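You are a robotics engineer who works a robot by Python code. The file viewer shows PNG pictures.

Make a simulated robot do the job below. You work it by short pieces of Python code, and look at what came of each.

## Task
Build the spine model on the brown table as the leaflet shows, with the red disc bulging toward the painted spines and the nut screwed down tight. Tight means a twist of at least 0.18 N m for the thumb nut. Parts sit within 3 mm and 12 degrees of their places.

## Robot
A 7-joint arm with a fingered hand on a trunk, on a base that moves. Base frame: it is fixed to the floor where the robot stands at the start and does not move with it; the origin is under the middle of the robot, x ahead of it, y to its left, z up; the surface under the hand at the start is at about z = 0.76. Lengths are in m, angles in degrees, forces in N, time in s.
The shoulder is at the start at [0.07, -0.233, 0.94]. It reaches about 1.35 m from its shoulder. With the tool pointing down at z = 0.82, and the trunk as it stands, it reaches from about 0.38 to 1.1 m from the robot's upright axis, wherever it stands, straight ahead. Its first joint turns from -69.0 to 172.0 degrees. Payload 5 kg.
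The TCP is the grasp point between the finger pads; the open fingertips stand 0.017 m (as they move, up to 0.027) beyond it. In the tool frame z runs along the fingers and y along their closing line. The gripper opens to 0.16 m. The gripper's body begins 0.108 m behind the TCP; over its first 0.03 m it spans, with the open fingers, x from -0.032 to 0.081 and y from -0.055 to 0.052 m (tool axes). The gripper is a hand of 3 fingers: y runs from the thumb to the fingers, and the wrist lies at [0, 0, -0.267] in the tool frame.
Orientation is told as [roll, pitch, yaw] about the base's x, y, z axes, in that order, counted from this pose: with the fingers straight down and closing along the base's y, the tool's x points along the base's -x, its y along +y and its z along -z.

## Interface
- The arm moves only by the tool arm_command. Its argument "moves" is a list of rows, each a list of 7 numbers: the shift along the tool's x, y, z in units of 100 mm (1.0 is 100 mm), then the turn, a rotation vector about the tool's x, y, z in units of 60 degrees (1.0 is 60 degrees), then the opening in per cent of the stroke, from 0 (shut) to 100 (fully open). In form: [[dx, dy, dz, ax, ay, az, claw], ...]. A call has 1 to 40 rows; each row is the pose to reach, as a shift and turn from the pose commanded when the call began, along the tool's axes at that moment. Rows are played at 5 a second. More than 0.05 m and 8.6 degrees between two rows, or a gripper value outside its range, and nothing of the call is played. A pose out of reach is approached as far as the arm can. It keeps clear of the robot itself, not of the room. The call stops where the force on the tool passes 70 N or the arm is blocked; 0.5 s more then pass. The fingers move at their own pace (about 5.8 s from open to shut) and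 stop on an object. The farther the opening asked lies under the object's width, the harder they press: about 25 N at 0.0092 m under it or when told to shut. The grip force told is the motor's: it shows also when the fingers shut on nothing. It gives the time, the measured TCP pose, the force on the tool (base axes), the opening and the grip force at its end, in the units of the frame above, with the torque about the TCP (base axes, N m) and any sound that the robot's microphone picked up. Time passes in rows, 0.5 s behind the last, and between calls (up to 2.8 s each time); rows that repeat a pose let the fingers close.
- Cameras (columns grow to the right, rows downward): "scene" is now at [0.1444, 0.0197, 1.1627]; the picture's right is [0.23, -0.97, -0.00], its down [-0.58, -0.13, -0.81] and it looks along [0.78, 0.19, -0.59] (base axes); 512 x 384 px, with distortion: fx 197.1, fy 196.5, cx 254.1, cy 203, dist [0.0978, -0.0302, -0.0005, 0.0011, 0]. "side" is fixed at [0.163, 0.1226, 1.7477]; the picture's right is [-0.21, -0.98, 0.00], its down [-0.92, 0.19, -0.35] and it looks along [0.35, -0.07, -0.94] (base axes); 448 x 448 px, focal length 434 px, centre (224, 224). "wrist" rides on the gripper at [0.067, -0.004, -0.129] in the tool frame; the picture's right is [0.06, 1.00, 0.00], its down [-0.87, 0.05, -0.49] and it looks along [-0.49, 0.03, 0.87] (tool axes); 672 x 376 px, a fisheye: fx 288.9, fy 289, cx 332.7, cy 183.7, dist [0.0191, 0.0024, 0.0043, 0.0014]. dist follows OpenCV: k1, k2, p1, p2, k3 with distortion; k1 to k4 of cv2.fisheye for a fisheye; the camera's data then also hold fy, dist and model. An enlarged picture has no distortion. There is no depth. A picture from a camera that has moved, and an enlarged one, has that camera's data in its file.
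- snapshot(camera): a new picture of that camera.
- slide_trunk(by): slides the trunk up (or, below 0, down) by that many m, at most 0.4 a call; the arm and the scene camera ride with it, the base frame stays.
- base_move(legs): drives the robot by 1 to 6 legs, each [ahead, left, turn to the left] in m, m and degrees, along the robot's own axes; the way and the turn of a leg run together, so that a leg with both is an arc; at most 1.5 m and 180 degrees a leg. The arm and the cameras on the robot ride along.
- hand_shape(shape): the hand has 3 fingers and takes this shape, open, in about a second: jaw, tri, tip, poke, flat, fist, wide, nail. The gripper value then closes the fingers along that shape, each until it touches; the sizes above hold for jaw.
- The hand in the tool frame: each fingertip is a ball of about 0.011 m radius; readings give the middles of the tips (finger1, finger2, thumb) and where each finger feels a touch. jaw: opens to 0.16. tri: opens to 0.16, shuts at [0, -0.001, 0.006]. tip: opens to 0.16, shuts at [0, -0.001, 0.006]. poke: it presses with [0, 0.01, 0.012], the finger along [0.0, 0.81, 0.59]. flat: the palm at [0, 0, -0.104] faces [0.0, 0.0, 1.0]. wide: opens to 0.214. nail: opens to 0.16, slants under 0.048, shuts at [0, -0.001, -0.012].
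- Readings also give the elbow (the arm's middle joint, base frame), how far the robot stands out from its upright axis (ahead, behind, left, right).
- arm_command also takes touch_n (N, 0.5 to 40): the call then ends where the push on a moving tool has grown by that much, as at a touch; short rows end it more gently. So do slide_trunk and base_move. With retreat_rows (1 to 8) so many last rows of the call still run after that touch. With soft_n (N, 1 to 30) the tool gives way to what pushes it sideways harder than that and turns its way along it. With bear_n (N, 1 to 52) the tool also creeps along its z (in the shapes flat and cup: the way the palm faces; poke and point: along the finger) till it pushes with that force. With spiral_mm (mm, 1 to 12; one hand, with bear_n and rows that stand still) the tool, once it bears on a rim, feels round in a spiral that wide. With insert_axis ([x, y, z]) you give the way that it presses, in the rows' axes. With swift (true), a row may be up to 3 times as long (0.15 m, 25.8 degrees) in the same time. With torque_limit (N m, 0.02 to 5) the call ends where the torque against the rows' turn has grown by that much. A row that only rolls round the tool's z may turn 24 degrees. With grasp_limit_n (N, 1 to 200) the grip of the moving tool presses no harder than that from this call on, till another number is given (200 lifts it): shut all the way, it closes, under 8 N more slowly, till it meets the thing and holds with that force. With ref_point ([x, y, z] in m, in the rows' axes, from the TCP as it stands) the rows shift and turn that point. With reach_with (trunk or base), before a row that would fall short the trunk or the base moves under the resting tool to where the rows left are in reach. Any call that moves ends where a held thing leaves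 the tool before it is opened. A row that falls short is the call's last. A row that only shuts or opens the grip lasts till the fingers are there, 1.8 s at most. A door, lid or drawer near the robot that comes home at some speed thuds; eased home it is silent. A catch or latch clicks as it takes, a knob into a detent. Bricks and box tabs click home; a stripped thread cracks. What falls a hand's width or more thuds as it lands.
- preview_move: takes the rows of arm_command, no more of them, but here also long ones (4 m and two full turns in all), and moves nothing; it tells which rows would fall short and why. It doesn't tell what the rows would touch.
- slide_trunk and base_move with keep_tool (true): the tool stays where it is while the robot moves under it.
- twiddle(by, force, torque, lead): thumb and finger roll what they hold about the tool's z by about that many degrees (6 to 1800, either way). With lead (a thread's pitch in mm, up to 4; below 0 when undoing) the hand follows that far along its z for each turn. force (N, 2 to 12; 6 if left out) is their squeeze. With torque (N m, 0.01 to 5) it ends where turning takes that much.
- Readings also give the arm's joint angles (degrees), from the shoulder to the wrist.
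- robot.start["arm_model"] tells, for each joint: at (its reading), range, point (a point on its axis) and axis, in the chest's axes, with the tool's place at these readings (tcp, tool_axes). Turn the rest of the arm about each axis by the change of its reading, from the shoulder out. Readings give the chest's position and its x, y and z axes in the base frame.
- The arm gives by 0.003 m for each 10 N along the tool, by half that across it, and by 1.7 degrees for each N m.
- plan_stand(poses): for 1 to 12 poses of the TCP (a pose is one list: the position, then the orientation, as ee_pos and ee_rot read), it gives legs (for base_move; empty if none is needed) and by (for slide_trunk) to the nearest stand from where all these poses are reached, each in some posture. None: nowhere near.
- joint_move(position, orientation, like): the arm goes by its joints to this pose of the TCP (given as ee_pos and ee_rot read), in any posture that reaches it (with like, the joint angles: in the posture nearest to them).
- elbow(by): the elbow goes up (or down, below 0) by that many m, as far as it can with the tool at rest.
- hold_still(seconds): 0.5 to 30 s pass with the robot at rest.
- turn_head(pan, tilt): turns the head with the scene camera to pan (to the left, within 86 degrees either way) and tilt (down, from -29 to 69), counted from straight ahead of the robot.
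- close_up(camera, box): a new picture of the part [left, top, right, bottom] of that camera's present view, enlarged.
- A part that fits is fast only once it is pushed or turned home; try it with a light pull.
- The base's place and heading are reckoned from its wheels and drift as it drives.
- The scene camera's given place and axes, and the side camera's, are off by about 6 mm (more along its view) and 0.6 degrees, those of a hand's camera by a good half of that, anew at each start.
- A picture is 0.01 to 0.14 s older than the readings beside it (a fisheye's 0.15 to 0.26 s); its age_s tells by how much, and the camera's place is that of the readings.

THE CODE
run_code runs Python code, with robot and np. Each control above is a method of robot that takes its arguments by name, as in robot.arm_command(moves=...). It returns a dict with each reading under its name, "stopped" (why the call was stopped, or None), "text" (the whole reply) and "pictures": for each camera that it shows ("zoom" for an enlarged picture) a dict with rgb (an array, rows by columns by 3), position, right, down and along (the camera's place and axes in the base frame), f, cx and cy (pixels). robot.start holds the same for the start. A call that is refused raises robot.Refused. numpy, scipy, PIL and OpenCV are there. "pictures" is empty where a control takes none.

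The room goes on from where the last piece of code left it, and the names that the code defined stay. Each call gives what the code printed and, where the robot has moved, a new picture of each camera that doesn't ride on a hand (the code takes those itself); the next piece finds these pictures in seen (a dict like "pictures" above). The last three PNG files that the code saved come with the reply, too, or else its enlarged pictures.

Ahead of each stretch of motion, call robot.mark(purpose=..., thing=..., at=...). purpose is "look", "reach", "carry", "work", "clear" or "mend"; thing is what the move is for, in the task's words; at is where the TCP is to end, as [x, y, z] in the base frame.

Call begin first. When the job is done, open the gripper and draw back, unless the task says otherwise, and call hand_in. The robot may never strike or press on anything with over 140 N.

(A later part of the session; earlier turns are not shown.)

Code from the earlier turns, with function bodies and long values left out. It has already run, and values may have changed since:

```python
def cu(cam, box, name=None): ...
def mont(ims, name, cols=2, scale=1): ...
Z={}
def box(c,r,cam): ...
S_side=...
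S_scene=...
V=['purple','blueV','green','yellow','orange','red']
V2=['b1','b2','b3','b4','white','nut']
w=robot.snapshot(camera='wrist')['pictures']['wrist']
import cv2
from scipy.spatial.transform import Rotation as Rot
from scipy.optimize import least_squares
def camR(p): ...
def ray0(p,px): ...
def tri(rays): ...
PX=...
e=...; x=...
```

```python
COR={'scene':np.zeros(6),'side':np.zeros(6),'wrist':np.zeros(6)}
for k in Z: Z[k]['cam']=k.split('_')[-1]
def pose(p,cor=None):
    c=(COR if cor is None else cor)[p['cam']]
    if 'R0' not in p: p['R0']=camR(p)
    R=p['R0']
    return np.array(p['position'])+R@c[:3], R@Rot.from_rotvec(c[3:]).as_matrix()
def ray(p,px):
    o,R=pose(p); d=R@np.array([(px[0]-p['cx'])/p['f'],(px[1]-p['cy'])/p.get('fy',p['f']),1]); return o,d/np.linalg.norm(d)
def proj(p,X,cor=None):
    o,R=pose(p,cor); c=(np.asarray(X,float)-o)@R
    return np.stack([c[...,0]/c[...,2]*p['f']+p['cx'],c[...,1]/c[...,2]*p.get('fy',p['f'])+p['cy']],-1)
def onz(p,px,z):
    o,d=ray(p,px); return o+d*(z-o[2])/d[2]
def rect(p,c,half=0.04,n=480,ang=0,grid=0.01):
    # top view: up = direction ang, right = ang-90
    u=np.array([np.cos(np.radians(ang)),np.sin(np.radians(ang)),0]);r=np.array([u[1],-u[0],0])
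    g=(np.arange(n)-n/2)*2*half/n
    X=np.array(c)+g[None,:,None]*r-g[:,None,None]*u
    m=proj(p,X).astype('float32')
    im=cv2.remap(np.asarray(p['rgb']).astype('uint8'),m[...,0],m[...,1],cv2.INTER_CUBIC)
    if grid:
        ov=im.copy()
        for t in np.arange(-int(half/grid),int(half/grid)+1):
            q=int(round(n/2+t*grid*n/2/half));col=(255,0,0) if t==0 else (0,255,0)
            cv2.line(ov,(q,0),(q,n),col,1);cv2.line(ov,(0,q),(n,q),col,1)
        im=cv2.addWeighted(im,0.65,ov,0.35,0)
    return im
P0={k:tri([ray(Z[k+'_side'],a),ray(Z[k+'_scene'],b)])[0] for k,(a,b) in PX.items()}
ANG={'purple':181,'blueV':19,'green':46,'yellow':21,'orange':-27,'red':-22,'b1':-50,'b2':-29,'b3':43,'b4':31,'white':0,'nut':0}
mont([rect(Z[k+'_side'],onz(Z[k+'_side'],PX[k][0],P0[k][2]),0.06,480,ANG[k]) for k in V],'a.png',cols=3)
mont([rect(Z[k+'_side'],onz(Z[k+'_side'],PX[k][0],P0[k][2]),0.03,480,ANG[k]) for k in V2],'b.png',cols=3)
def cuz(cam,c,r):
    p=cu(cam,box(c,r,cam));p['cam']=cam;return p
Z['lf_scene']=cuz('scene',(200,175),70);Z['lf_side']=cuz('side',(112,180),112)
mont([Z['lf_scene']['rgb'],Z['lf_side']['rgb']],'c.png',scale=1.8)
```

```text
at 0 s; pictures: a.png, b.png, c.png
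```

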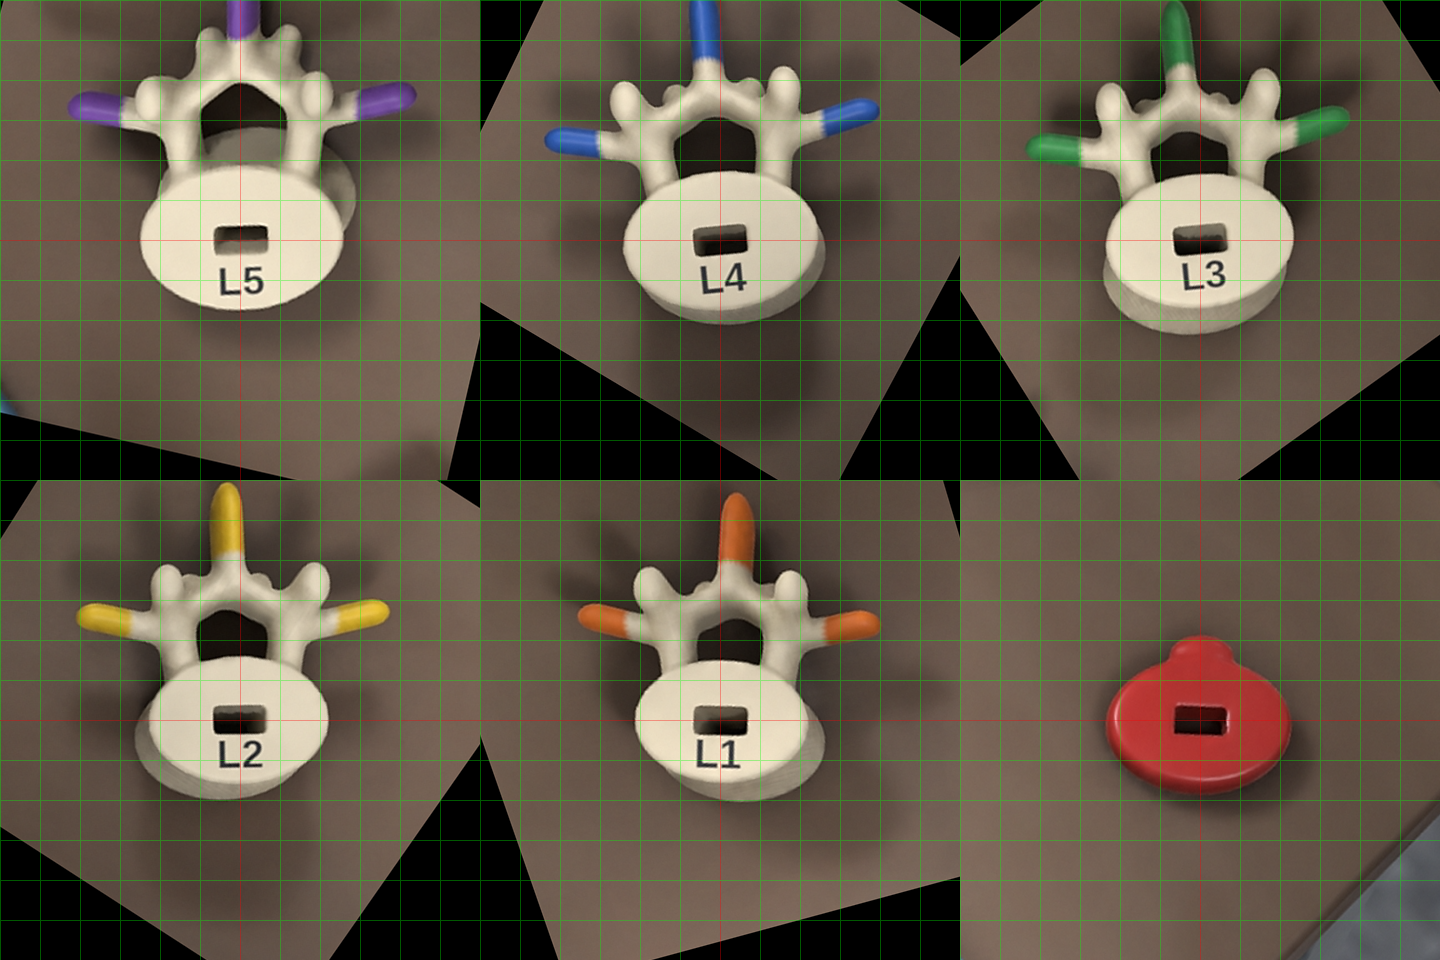

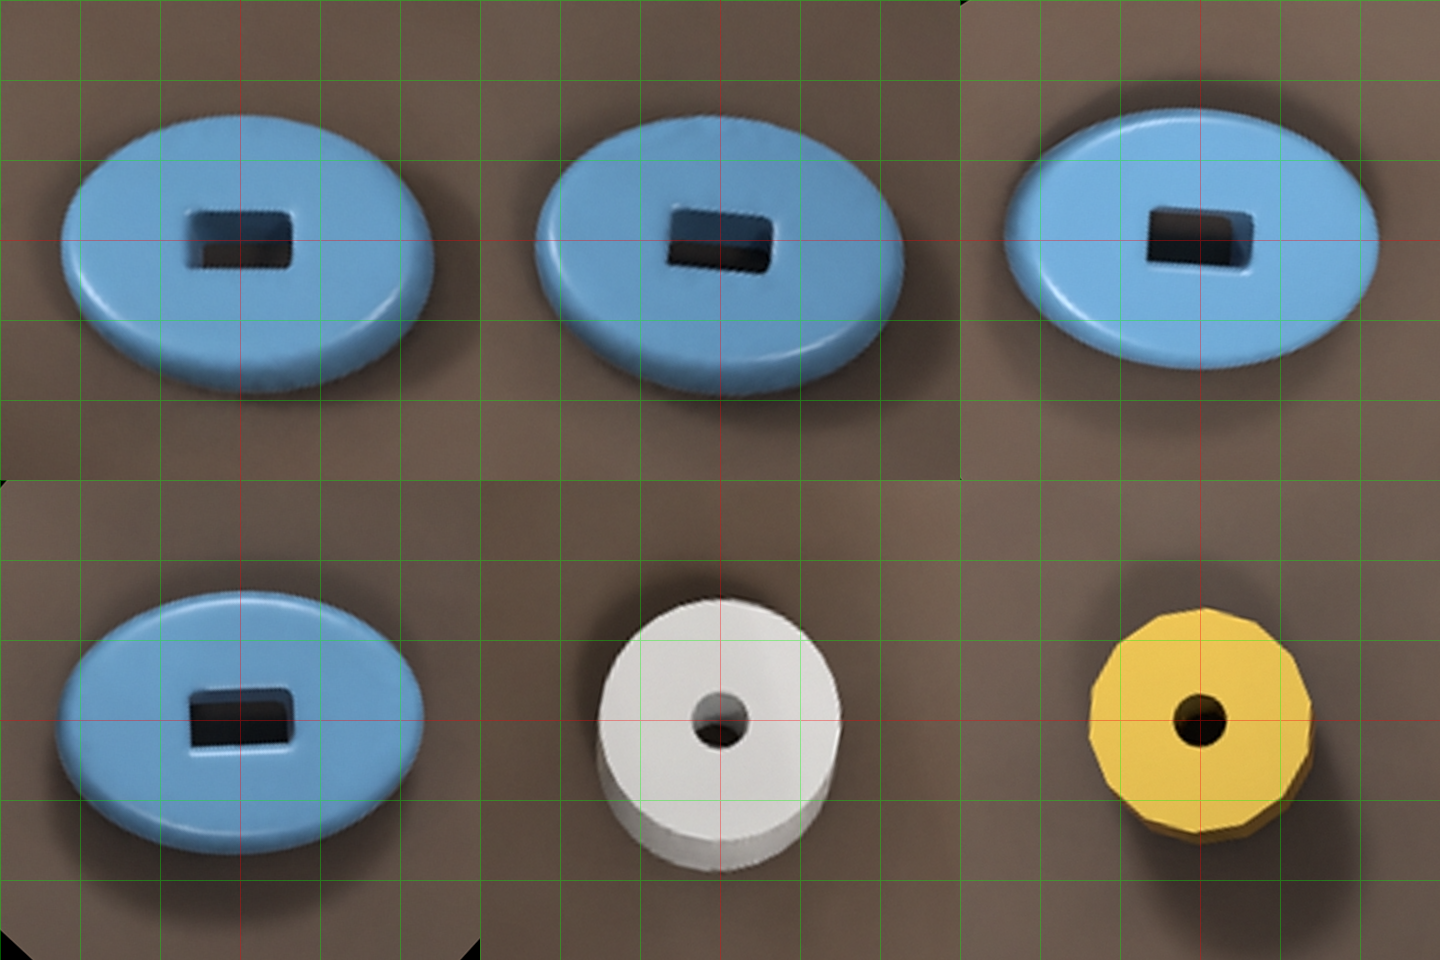

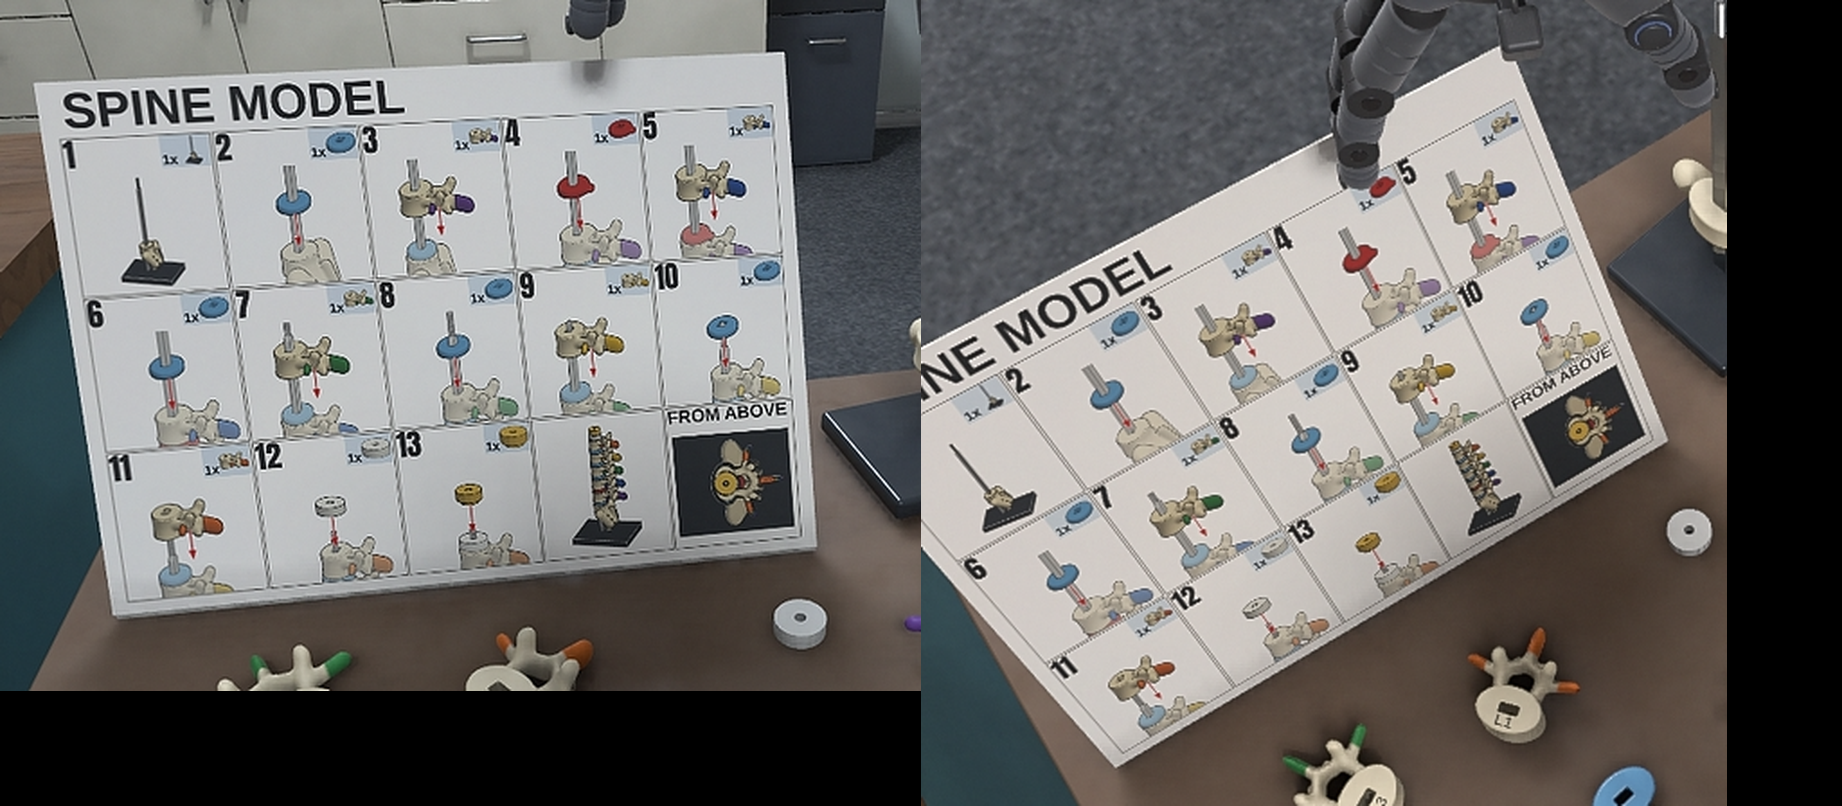

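```python
R_ref=np.diag([-1.,1,-1])
def rpy2R(r): return Rot.from_euler('xyz',r,degrees=True).as_matrix()@R_ref
def R2rpy(R): return Rot.from_matrix(R@R_ref.T).as_euler('xyz',degrees=True)
def tips(r): return np.array(r['ee_pos'])+np.array(r['fingertips'])@rpy2R(r['ee_rot']).T
OBS=[]   # (pic, px, name, sigma_m)
KNOWN={}
def ob(p,px,name,s=0.0004): OBS.append((Z[p] if isinstance(p,str) else p,np.array(px,float),name,s))
for k,(a,b) in PX.items(): ob(k+'_side',a,k);ob(k+'_scene',b,k)
L=lambda x,y:(x/1.8,y/1.8); Rr=lambda x,y:((x-921)/1.8,y/1.8); W=lambda x,y:(x/1.6,y/1.6); W2=lambda x,y:(x/1.6,(y-1075)/1.6)
ob('stand_side',(212.4,34),'rodtip');ob('rodtop_scene',(259.8,52),'rodtip')
ob('stand_wrist',W(858,101),'white');ob('parts_wrist',W2(374,1443),'b2');ob('parts_wrist',W2(601,1767),'b1');ob('parts_wrist',W2(805,1524),'purple')
for n,a,b,c in [('pc1',(1091,579),(259,494),(887,582)),('pc2',(1311,773),(374,632),(760,383)),('pc3',(1566,543),(645,567),(554,519))]:
    ob('stand_side',Rr(*a),n,0.001);ob('stand_scene',L(*b),n,0.001);ob('stand_wrist',W(*c),n,0.001)
for n,a,b,c in [('k1',(1618,365),(786,428),(906,378)),('k2',(1646,435),(794,526),(892,298)),('k3',(1553,488),(680,536),(1045,242)),('k4',(1522,418),(672,435),(1072,320))]:
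    ob('lf_side',Rr(*a),n,0.0008);ob('lf_scene',L(*b),n,0.0008);ob('stand_wrist',W(*c),n,0.0008)
ob('lf_side',Rr(1116,767),'lfBL',0.001);ob('lf_scene',L(112,615),'lfBL',0.001)
ob('lf_side',Rr(1668,440),'lfBR',0.001);ob('lf_scene',L(817,548),'lfBR',0.001);ob('stand_wrist',W(862,291),'lfBR',0.001)
ob('hand_scene',L(494,623),'lfTR',0.001);ob('stand_wrist',W(952,895),'lfTR',0.001)
ob('lf_side',Rr(1515,100),'frTR',0.0008);ob('lf_scene',L(772,106),'frTR',0.0008);ob('stand_wrist',W(968,786),'frTR',0.0008)
t=tips(robot.start)
KNOWN['f1_0']=t[0];KNOWN['th_0']=t[2]
ob('hand_scene',L(270,586),'f1_0',0.0015);ob('hand_scene',L(674,593),'th_0',0.0015);ob('hand_side',Rr(1103,663),'f1_0',0.0015);ob('hand_side',Rr(1637,531),'th_0',0.0015)
PT={}
SAMEZ=[['b1','b2','b3','b4','red'],['pc1','pc2','pc3'],['lfBL','lfBR']]
EXTRA=[]
def BA(verbose=True):
    global COR
    names=sorted({o[2] for o in OBS}-set(KNOWN))
    names=[n for n in names if sum(o[2]==n for o in OBS)>1]
    for n in names:
        if n not in PT: PT[n]=tri([ray(o[0],o[1]) for o in OBS if o[2]==n])[0]
    cams=list(COR); use=[o for o in OBS if o[2] in names or o[2] in KNOWN]
    nc=6*len(cams)
    def un(x): return {c:x[6*i:6*i+6] for i,c in enumerate(cams)},{**{n:x[nc+3*i:nc+3+3*i] for i,n in enumerate(names)},**KNOWN}
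    def res(x):
        cor,pt=un(x);r=[]
        for p,px,n,s in use:
            d=abs((pt[n]-p['position'])@p['along'])
            r+=list((proj(p,pt[n],cor)-px)/p['f']*d/s)
        for c in cams:
            k=0.55 if c=='wrist' else 1
            r+=list(cor[c][:3]/(k*np.array([0.004,0.004,0.007])))+list(cor[c][3:]/np.radians(0.45*k))
        for g in SAMEZ:
            z=np.array([pt[n][2] for n in g]);r+=list((z-z.mean())/0.0003)
        for f in EXTRA: r+=list(f(pt))
        return np.array(r)
    x0=np.concatenate([COR[c] for c in cams]+[PT[n] for n in names])
    s=least_squares(res,x0,x_scale=0.001,loss='soft_l1',f_scale=2)
    cor,pt=un(s.x);COR={c:cor[c].copy() for c in cams}
    for n in names: PT[n]=pt[n].copy()
    C=np.sqrt(np.diag(np.linalg.inv(s.jac.T@s.jac)))
    if verbose:
        for i,c in enumerate(cams): print(c,COR[c][:3]*1000,np.degrees(COR[c][3:]),'+-',C[6*i:6*i+3]*1000)
        for i,n in enumerate(names):
            if verbose is True or n in verbose: print(n,PT[n],'+-',(C[nc+3*i:nc+3+3*i]*1000).round(1))
        r=res(s.x)
        print('rms',np.sqrt(np.mean(r**2)),[(o[2],o[0]['cam'],r[2*i:2*i+2].round(1)) for i,o in enumerate(use) if np.abs(r[2*i:2*i+2]).max()>2])
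BA()
def circ(p,X,rad,im=None,sc=1,col=(255,0,0)):
    if im is None:
        im=np.asarray(p['rgb']).astype('uint8').copy()
        if sc!=1: im=cv2.resize(im,None,fx=sc,fy=sc,interpolation=cv2.INTER_CUBIC)
    o,R=pose(p)
    for x in np.atleast_2d(X):
        d=(x-o);d/=np.linalg.norm(d);u=np.cross(d,[0.1,0.2,1]);u/=np.linalg.norm(u);v=np.cross(d,u)
        a=np.linspace(0,2*np.pi,40)[:,None]
        q=(proj(p,x+rad*(np.cos(a)*u+np.sin(a)*v))+0.5)*sc-0.5
        cv2.polylines(im,[(q*16).astype('int32')],True,col,1,cv2.LINE_AA,4)
    return im
mont([circ(Z[k],t,0.011,sc=s) for k,s in (('hand_scene',1.6),('hand_side',1.6),('stand_wrist',1.07))],'a.png',cols=3)
```

```text
scene [  1.7527  -1.6469 -10.2484] [-0.1576  0.2794  0.2288] +- [1.9059 2.1218 2.9476]
side [ 0.8971  1.3494 -2.7734] [-0.0626  0.1539  0.1183] +- [2.6079 3.1076 4.5682]
wrist [ 1.1338 -2.7868  3.7561] [ 0.018   0.1842 -0.0667] +- [1.158  1.5597 1.948 ]
b1 [ 0.6445 -0.1129  0.7686] +- [2.  1.8 2.5]
b2 [ 0.5711 -0.1545  0.7686] +- [2.  2.  2.5]
b3 [ 0.4271 -0.0772  0.7686] +- [2.1 1.8 2.5]
b4 [0.3787 0.1411 0.7686] +- [2.1 1.5 2.5]
blueV [0.2849 0.2708 0.7861] +- [2.5 2.  2.8]
frTR [0.742  0.1229 0.9988] +- [2.2 1.  1.7]
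green [0.4073 0.2978 0.7855] +- [2.2 1.8 2.6]
k1 [0.6495 0.091  0.8315] +- [1.9 1.1 2.3]
k2 [0.6212 0.0798 0.7775] +- [1.9 1.2 2.6]
k3 [0.595 0.148 0.778] +- [1.9 1.2 2.6]
k4 [0.6237 0.1582 0.833 ] +- [1.9 1.1 2.3]
lfBL [0.4669 0.4568 0.7646] +- [2.4 2.8 2.7]
lfBR [0.6195 0.0645 0.7645] +- [2.  1.3 2.7]
lfTR [0.761  0.1198 1.0251] +- [2.9 1.1 1.8]
nut [0.321  0.1903 0.7745] +- [2.4 1.7 2.9]
orange [0.4464 0.202  0.7854] +- [2.  1.5 2.5]
pc1 [0.7576 0.0789 0.7762] +- [2.4 1.3 2.6]
pc2 [0.6613 0.0163 0.7762] +- [2.1 1.4 2.6]
pc3 [ 0.7351 -0.0971  0.7762] +- [2.4 1.9 2.6]
purple [ 0.583  -0.0371  0.7861] +- [1.9 1.4 2.4]
red [ 0.4697 -0.1744  0.7686] +- [2.1 2.2 2.5]
rodtip [0.7411 0.0012 1.0545] +- [2.  1.  1.3]
white [0.5491 0.0638 0.7699] +- [1.9 1.2 2.4]
yellow [0.3953 0.0194 0.7861] +- [2.2 1.5 2.8]
rms 0.35053641325464224 []
at 0 s; pictures: none, as the robot has not moved
```

View /workdir/runs/start0/a.png

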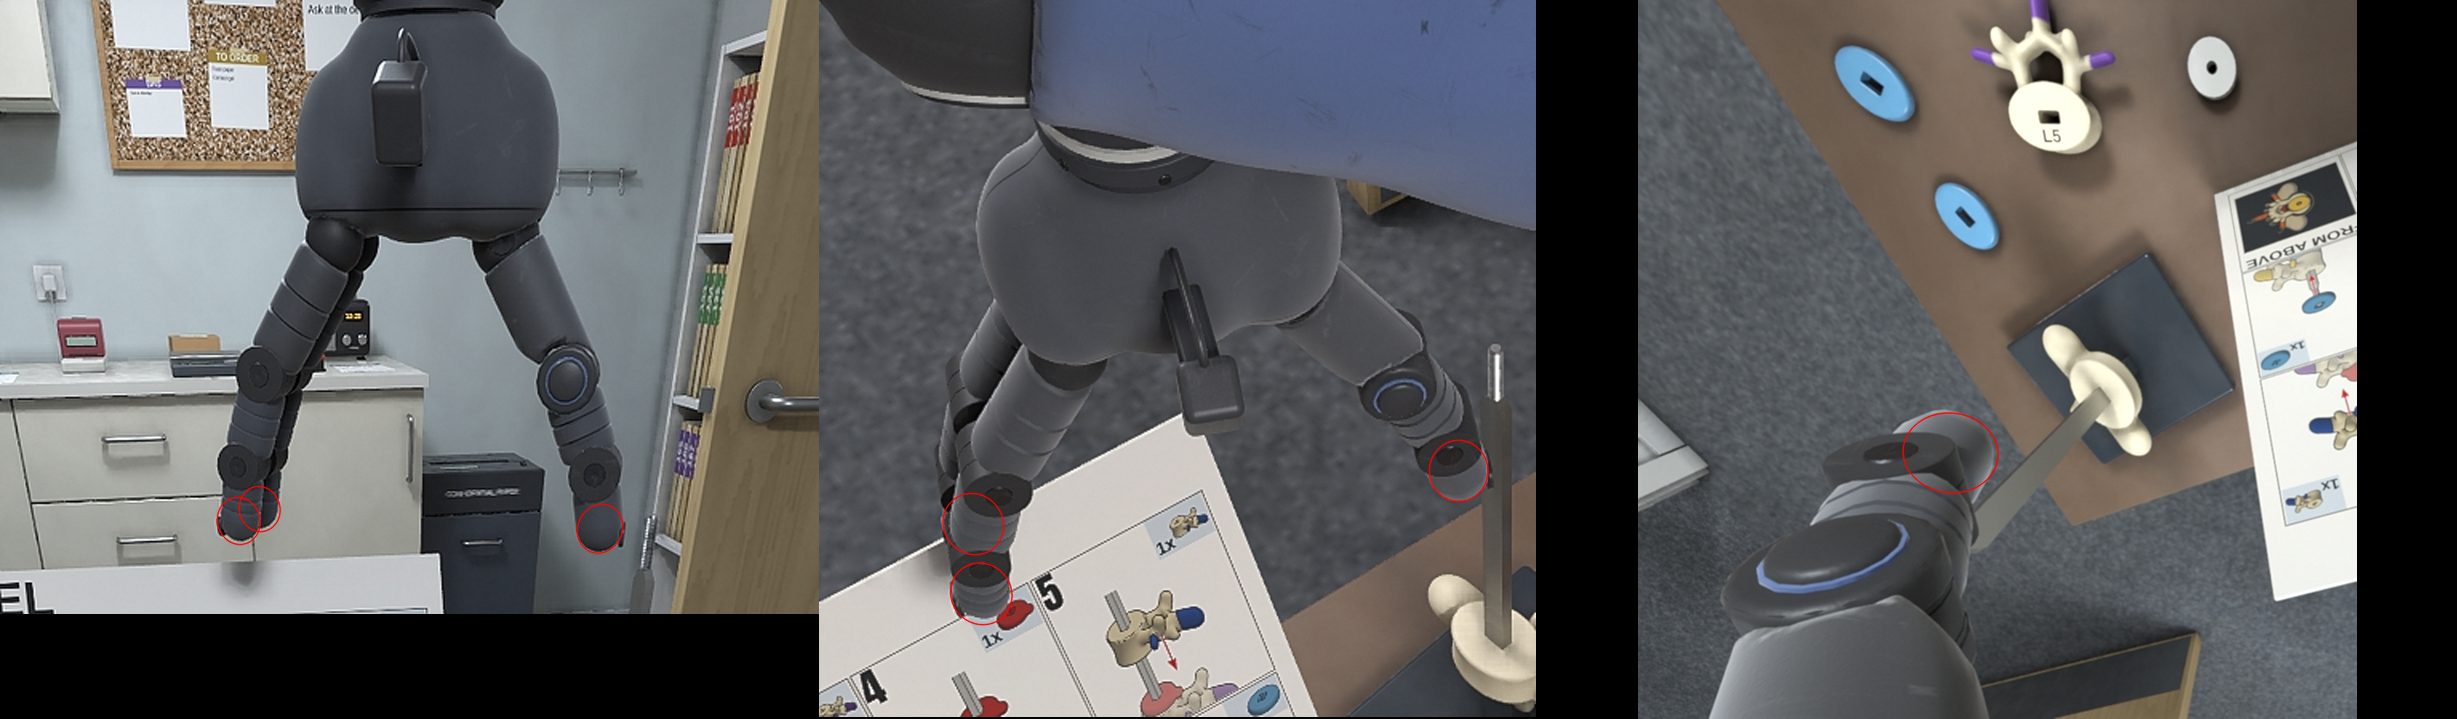

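```python
from scipy.spatial.transform import Slerp
ST=robot.start
def show(r,full=False):
    global ST
    ST=r
    if full: print(r['text'])
    else: print('t',r['time'],'pos',r['ee_pos'],'rot',r['ee_rot'],'F',r['wrist_force'],'T',r['ft_torque'],'w',r['width'],'g',r['grip_force'],'stop',r['stopped'],'\n  q',r['joint angles'],'tips',r['fingertips'])
    if not full:
        std=('time','ee_pos','ee_rot','wrist_force','ft_torque','width','grip_force','shape','fingertips','joint angles','elbow','trunk travel','robot x','stands out','chest','head pan')
        for l in r['text'].splitlines():
            if not l.startswith(std): print('  |',l)
    return r
def ori(xdir,tilt):
    # tool x (camera side) points toward heading xdir; the wrist leans that way by tilt
    return Rot.from_euler('z',xdir-180,degrees=True).as_matrix()@Rot.from_euler('y',-tilt,degrees=True).as_matrix()@R_ref
def cur(): return np.array(ST['ee_pos'],float),rpy2R(ST['ee_rot'])
def row(p,R,claw,base=None):
    p0,R0=base if base is not None else cur()
    return list(R0.T@(np.array(p)-p0)*10)+list(np.degrees(Rot.from_matrix(R0.T@R).as_rotvec())/60)+[float(claw)]
robot.mark(purpose='reach',thing='blue disc',at=[0.6445,-0.113,0.778])
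show(robot.hand_shape(shape='tip'),True)
seq=[((0.60,0.0,1.06),200,10),((0.62,-0.12,0.87),220,23),((0.6445,-0.113,0.778),220,23),((0.66,-0.1,1.05),215,23),((0.741,0.001,1.08),213.5,23),((0.741,0.001,0.87),213.5,23),((0.583,-0.037,0.9),181,23),((0.583,-0.037,0.785),181,23),((0.62,-0.037,1.05),240,23),((0.741,0.001,1.09),303.5,23),((0.741,0.001,0.88),303.5,23),((0.741,0.001,1.09),303.5,23),((0.47,-0.174,0.778),335,23),((0.285,0.271,0.785),384,23)]
r=robot.preview_move(moves=[row(p,ori(a,b),50) for p,a,b in seq]);print(r['text']);print(r.keys())
```

```text
time: 0.9
ee_pos: [0.684, 0.119, 1.0644]
ee_rot: [0.1, 0.0, 0.0]
wrist_force: [-0.8, -0.2, -0.4]
ft_torque: [-0.01, 0.02, 0.0]
width: 0.16
grip_force: 0.1
shape: tip
fingertips: [[0.016, 0.0905, 0.0069], [-0.0152, 0.0895, 0.007], [-0.0004, -0.0919, 0.0056]]
joint angles: [143.5, 3.9, -111.2, 82.8, -83.7, 54.7, 71.5]
elbow: [0.4159, -0.2371, 1.3837]
trunk travel left (down, up): [-0.33, 0.61]
robot x, y, heading: [-0.001, -0.0005, -0.0]
stands out: [0.746, 0.28, 0.28, 0.325]
chest position: [0.0044, -0.0011, 0.9393]
chest axes: [[1.0, 0.0, -0.004], [0.0, 1.0, 0.0014], [0.004, -0.0014, 1.0]]
head pan, tilt: [13.4, 36.0]
would fall short: row 14 (row 14: joint 3, 4 at its end (1 is at the shoulder); short by 0.377 m and 244.0 degrees; another posture of the arm reaches the last pose; with reach_with the robot looks for a place from which the rows are in reach)
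fingertips at the last pose, as now bent (base frame): [[0.33, 0.194, 0.774], [0.305, 0.183, 0.785], [0.244, 0.355, 0.781]]
dict_keys(['stopped', 'text', 'would fall short', 'fingertips at the last pose, as now bent (base frame)', 'pictures'])
at 1 s; pictures: scene, side
```

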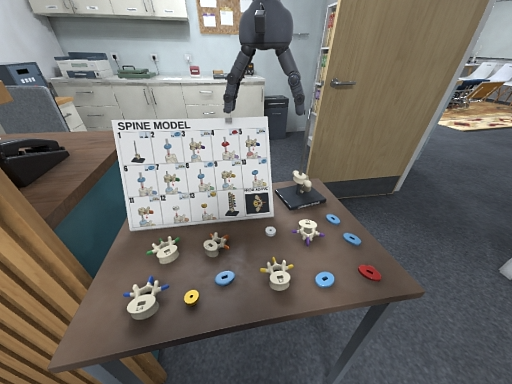

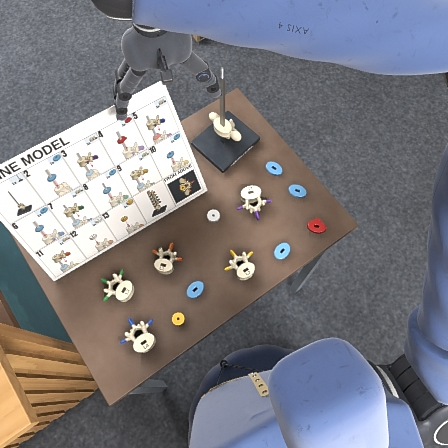

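```python
from scipy.ndimage import gaussian_filter1d
CLAW=100.
ROD=np.array([0.7411,0.0012]);ZTIP=1.0545;ZT=0.7605
def path(wps,claw=None,v=0.04,w=7.5,smooth=0.025,nmin=2,cl=(0,1),start=None):
    p0,R0=start if start is not None else cur()
    Ps=[p0]+[np.array(p,float) for p,R in wps];Rs=Rot.from_matrix([R0]+[R for p,R in wps])
    seg=[max(np.linalg.norm(Ps[i+1]-Ps[i]),np.degrees((Rs[i].inv()*Rs[i+1]).magnitude())*v/w*0.5,1e-5) for i in range(len(wps))]
    s=np.r_[0,np.cumsum(seg)];n=600;u=np.linspace(0,s[-1],n)
    P=np.stack([np.interp(u,s,[p[i] for p in Ps]) for i in range(3)],1)
    Q=Slerp(s,Rs)(np.clip(u,0,s[-1])).as_quat()
    for i in range(1,n):
        if Q[i]@Q[i-1]<0:Q[i]*=-1
    if len(wps)>1 and smooth:
        X=np.c_[P,Q];Xp=np.r_[2*X[0]-X[:0:-1],X,2*X[-1]-X[-2::-1]]
        X=gaussian_filter1d(Xp,min(smooth/s[-1]*n,140),axis=0)[n-1:2*n-1];P=X[:,:3];Q=X[:,3:]
    Rq=Rot.from_quat(Q)
    d=np.maximum(np.linalg.norm(np.diff(P,axis=0),axis=1)/v,np.degrees((Rq[:-1].inv()*Rq[1:]).magnitude())/w)
    T=np.r_[0,np.cumsum(d+1e-9)]
    N=max(nmin,int(np.ceil(T[-1]+2.0)))
    wt=np.minimum(1,np.minimum(np.arange(1,N+1),np.arange(N,0,-1))/3.);tt=np.cumsum(wt)/wt.sum()*T[-1]
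    idx=np.interp(tt,T,np.arange(n))
    Pn=np.stack([np.interp(idx,np.arange(n),P[:,i]) for i in range(3)],1);Rn=Slerp(np.arange(n),Rq)(np.clip(idx,0,n-1)).as_matrix()
    c1=CLAW if claw is None else claw
    cs=[CLAW+(c1-CLAW)*np.clip(((i+1)/N-cl[0])/(cl[1]-cl[0]),0,1) for i in range(N)]
    return list(zip(Pn,Rn,cs))
def handpts(claw):
    h=claw*0.0008+0.011;S=[]
    for x,sg in((0.015,1),(-0.015,1),(0,-1)):
        for a in np.linspace(0,1,7): S.append((x,sg*((1-a)*h+a*0.04+0.025*np.sin(np.pi*a)),0.006-0.11*a,0.012+0.003*a))
    for z in(-0.125,-0.15,-0.175):
        for y in(-0.025,0,0.025):S.append((0,y,z,0.035))
    S+= [(0.067,0,-0.135,0.02),(0.067,0,-0.16,0.02),(0,0,-0.22,0.045),(0,0,-0.267,0.06)]
    return np.array(S)
def clear(tr):
    o=PT['lfBR'];a=PT['lfBL']-o;b=PT['lfTR']-o;m=[9,9,9]
    for p,R,c in tr:
        H=handpts(c);X=p+H[:,:3]@R.T
        dr=np.sqrt(((X[:,:2]-ROD)**2).sum(1)+np.maximum(0,X[:,2]-ZTIP)**2)-H[:,3]-0.006
        Y=X-o;q=np.clip(Y@a/(a@a),0,1)[:,None]*a+np.clip(Y@b/(b@b),0,1)[:,None]*b
        dl=np.linalg.norm(Y-q,axis=1)-H[:,3]
        m=np.minimum(m,[dr.min(),dl.min(),(X[:,2]-H[:,3]-ZT).min()])
    return m
def play(tr,hold=0,base=None,**kw):
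    global CLAW
    tr=list(tr)+[tr[-1]]*hold
    while tr:
        part,tr=tr[:40],tr[40:]
        r=robot.arm_command(moves=[row(p,R,c,base) for p,R,c in part],**kw);CLAW=part[-1][2];show(r);base=None
        if r['stopped']: break
    return r
def prev(tr):
    k=max(1,int(np.ceil(len(tr)/40)));t=tr[::-1][::k][::-1]
    print(len(tr),'rows; clear rod/leaflet/table',clear(tr),robot.preview_move(moves=[row(p,R,c) for p,R,c in t])['would fall short'])
tr=path([((0.60,0.03,1.04),ori(192,10)),((0.625,-0.115,0.90),ori(220,23)),((0.637,-0.119,0.83),ori(220,23))],claw=32,v=0.025,cl=(0,0.8))
prev(tr);print(clear([(p,R,100) for p,R,c in tr[:9]]))
```

```text
Traceback (most recent call last):
  File "code9", line 56, in <module>
    prev(tr);print(clear([(p,R,100) for p,R,c in tr[:9]]))
    ~~~~^^^^
  File "code9", line 54, in prev
    print(len(tr),'rows; clear rod/leaflet/table',clear(tr),robot.preview_move(moves=[row(p,R,c) for p,R,c in t])['would fall short'])
                                                            ~~~~~~~~~~~~~~~~~~~~~~~~~~~~~~~~~~~~~~~~~~~~~~~~~~~~~^^^^^^^^^^^^^^^^^^^^
KeyError: 'would fall short'
at 1 s; pictures: scene, side
```

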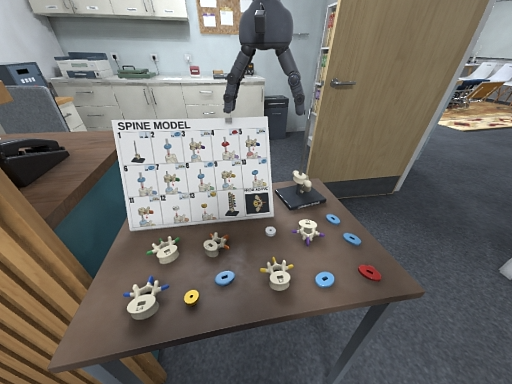

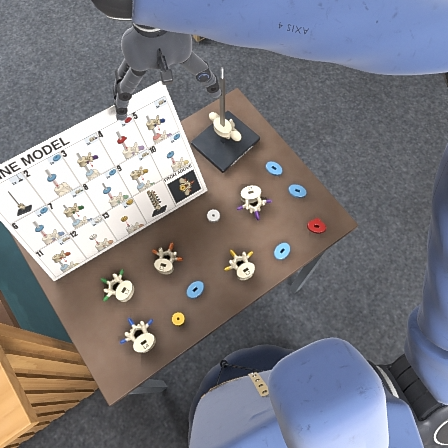

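```python
def prev(tr):
    k=max(1,int(np.ceil(len(tr)/40)));t=tr[::-1][::k][::-1]
    r=robot.preview_move(moves=[row(p,R,c) for p,R,c in t])
    print(len(tr),'rows; clear rod/leaflet/table',clear(tr),r.get('would fall short','reach ok'))
    return 'would fall short' not in r
ok=prev(tr);c=clear([(p,R,100) for p,R,c in tr[:9]]);print(c)
def tocam(p,X):
    # pixel of X in the full picture of camera p
    o,R=pose(p);c=(np.asarray(X,float)-o)@R;x,y=c[0]/c[2],c[1]/c[2]
    if p['cam']=='wrist':
        r=np.hypot(x,y)+1e-9;th=np.arctan(r);k=p['dist'];s=th*(1+k[0]*th**2+k[1]*th**4+k[2]*th**6+k[3]*th**8)/r
    elif p['cam']=='scene':
        r2=x*x+y*y;s=1+0.0978*r2-0.0302*r2*r2
    else: s=1
    return np.array([x*s*p['f']+p['cx'],y*s*p.get('fy',p['f'])+p['cy']]),np.linalg.norm(c)
def snap(cam):
    p=robot.snapshot(camera=cam)['pictures'][cam];p['cam']=cam;return p
def look(cam,X,half,name=None):
    f=snap(cam);px,d=tocam(f,X);H,Wd=f['rgb'].shape[:2]
    r=half/d*f['f'];rx=r*(4/3 if cam=='scene' else 1)
    r=min(r,H/2-1);rx=min(rx,Wd/2-1)
    px=[np.clip(px[0],rx,Wd-rx),np.clip(px[1],r,H-r)]
    p=cu(cam,[float(px[0]-rx),float(px[1]-r),float(px[0]+rx),float(px[1]+r)]);p['cam']=cam;p['st']=ST
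    if name: Z[name]=p
    return p
if ok and c.min()>0.012:
    robot.mark(purpose='reach',thing='blue disc',at=[0.6445,-0.113,0.778])
    play(tr)
    w=snap('wrist')
    a=look('wrist',PT['b1'],0.09,'w1');b=look('scene',cur()[0],0.06,'s1')
    mont([circ(a,tips(ST),0.011),circ(b,tips(ST),0.011,sc=1.7),w['rgb']],'a.png')
```

```text
18 rows; clear rod/leaflet/table [0.0482 0.0351 0.0461] reach ok
[0.0468 0.0342 0.2066]
t 5.7 pos [0.6362, -0.1178, 0.8313] rot [0.0, -22.8, 39.8] F [-0.3, -0.1, -0.5] T [0.0, -0.01, -0.01] w 0.0492 g 0.1 stop None 
  q [140.8, 42.4, -121.6, 131.8, -53.7, 12.9, 50.7] tips [[0.0157, 0.0359, 0.0068], [-0.0156, 0.0359, 0.0072], [0.0001, -0.0367, 0.0051]]
  | joints allow a turn about the tool's z of: [120.0, -220.0]
at 6 s; pictures: scene, side, a.png
```

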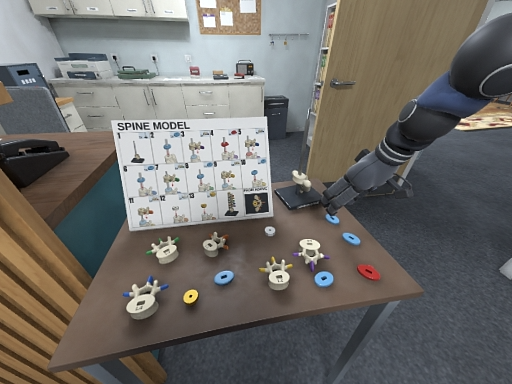

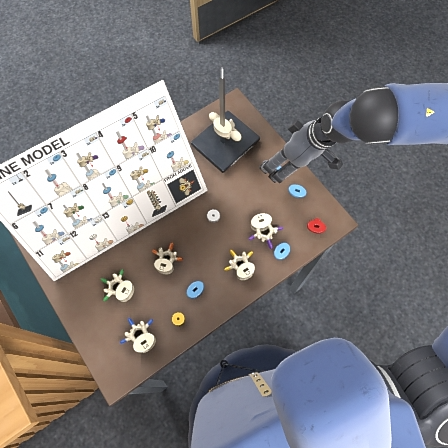

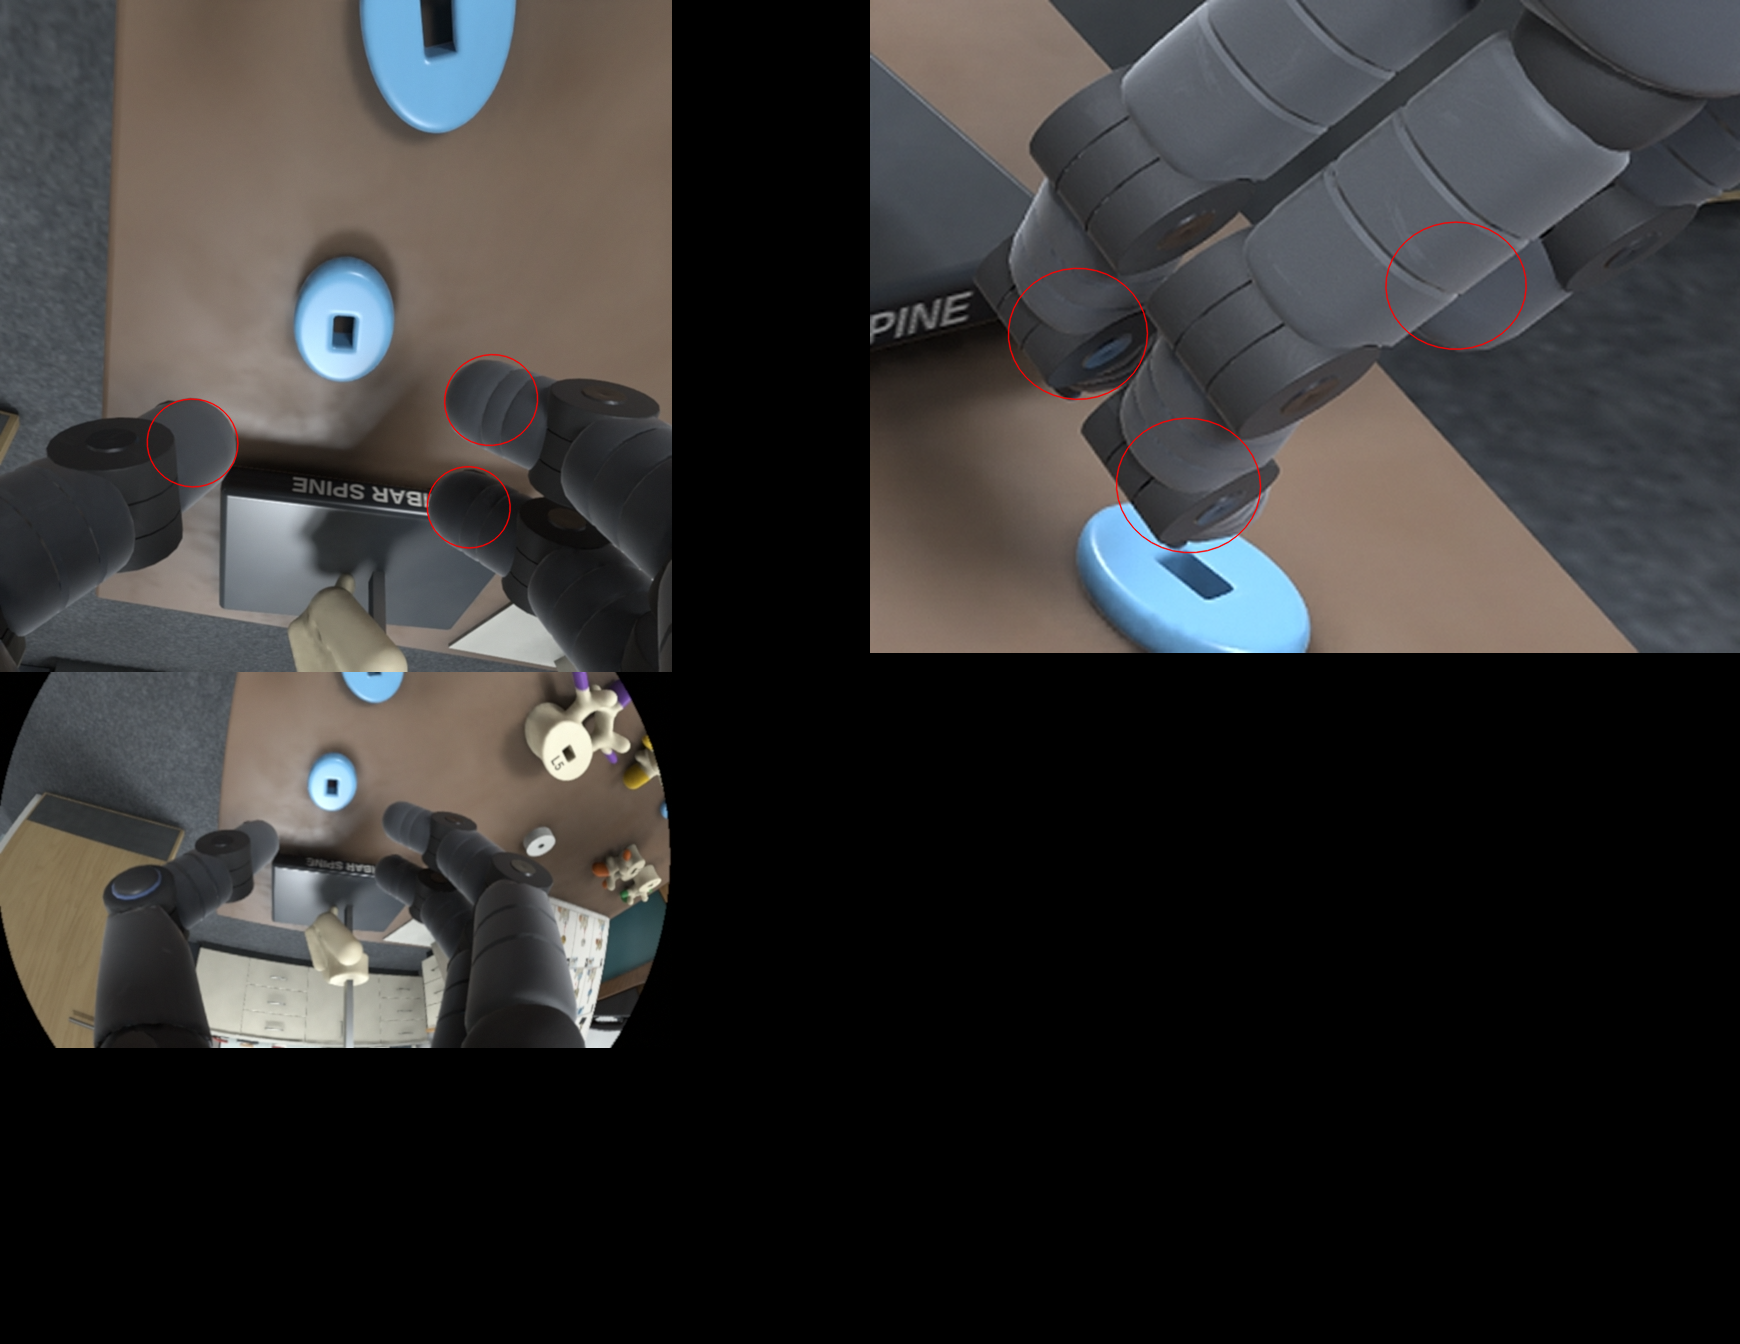

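```python
t=tips(ST)
a=look('wrist',t[2],0.03,'w1t');b=look('wrist',(t[0]+t[1])/2,0.04,'w1f');c=look('wrist',PT['b1'],0.035,'w1b1');d=look('wrist',[0.741,0.001,0.83],0.1,'w1st')
mont([a['rgb'],b['rgb'],c['rgb'],d['rgb']],'a.png')
Z['p2_side']=cuz('side',(263,228),28);Z['p2_scene']=cuz('scene',(311,253),27)
e=look('wrist',[0.53,0.0,0.78],0.08,'w1p')
mont([Z['p2_side']['rgb'],Z['p2_scene']['rgb'],e['rgb']],'b.png',cols=3)
print({k:v for k,v in Z['p2_scene'].items() if k not in('rgb','R0')});print(ST['text'])
```

```text
{'position': array([0.1437, 0.0168, 1.1627]), 'right': array([ 0.231 , -0.9729, -0.0046]), 'down': array([-0.5746, -0.1326, -0.8076]), 'along': array([ 0.7852,  0.1892, -0.5897]), 'f': 1412.5, 'cx': -143.5, 'cy': -161.9, 'age_s': 0.022, 'cam': 'scene'}
time: 5.7
ee_pos: [0.6362, -0.1178, 0.8313]
ee_rot: [0.0, -22.8, 39.8]
wrist_force: [-0.3, -0.1, -0.5]
ft_torque: [0.0, -0.01, -0.01]
width: 0.0492
grip_force: 0.1
shape: tip
fingertips: [[0.0157, 0.0359, 0.0068], [-0.0156, 0.0359, 0.0072], [0.0001, -0.0367, 0.0051]]
joint angles: [140.8, 42.4, -121.6, 131.8, -53.7, 12.9, 50.7]
elbow: [0.3608, -0.5894, 1.2657]
joints allow a turn about the tool's z of: [120.0, -220.0]
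trunk travel left (down, up): [-0.33, 0.61]
robot x, y, heading: [-0.001, -0.0005, -0.0]
stands out: [0.686, 0.28, 0.28, 0.688]
chest position: [0.0034, -0.0041, 0.9388]
chest axes: [[1.0, 0.0001, -0.0034], [0.0, 1.0, 0.0039], [0.0034, -0.0039, 1.0]]
head pan, tilt: [13.4, 36.0]
at 6 s; pictures: a.png
```

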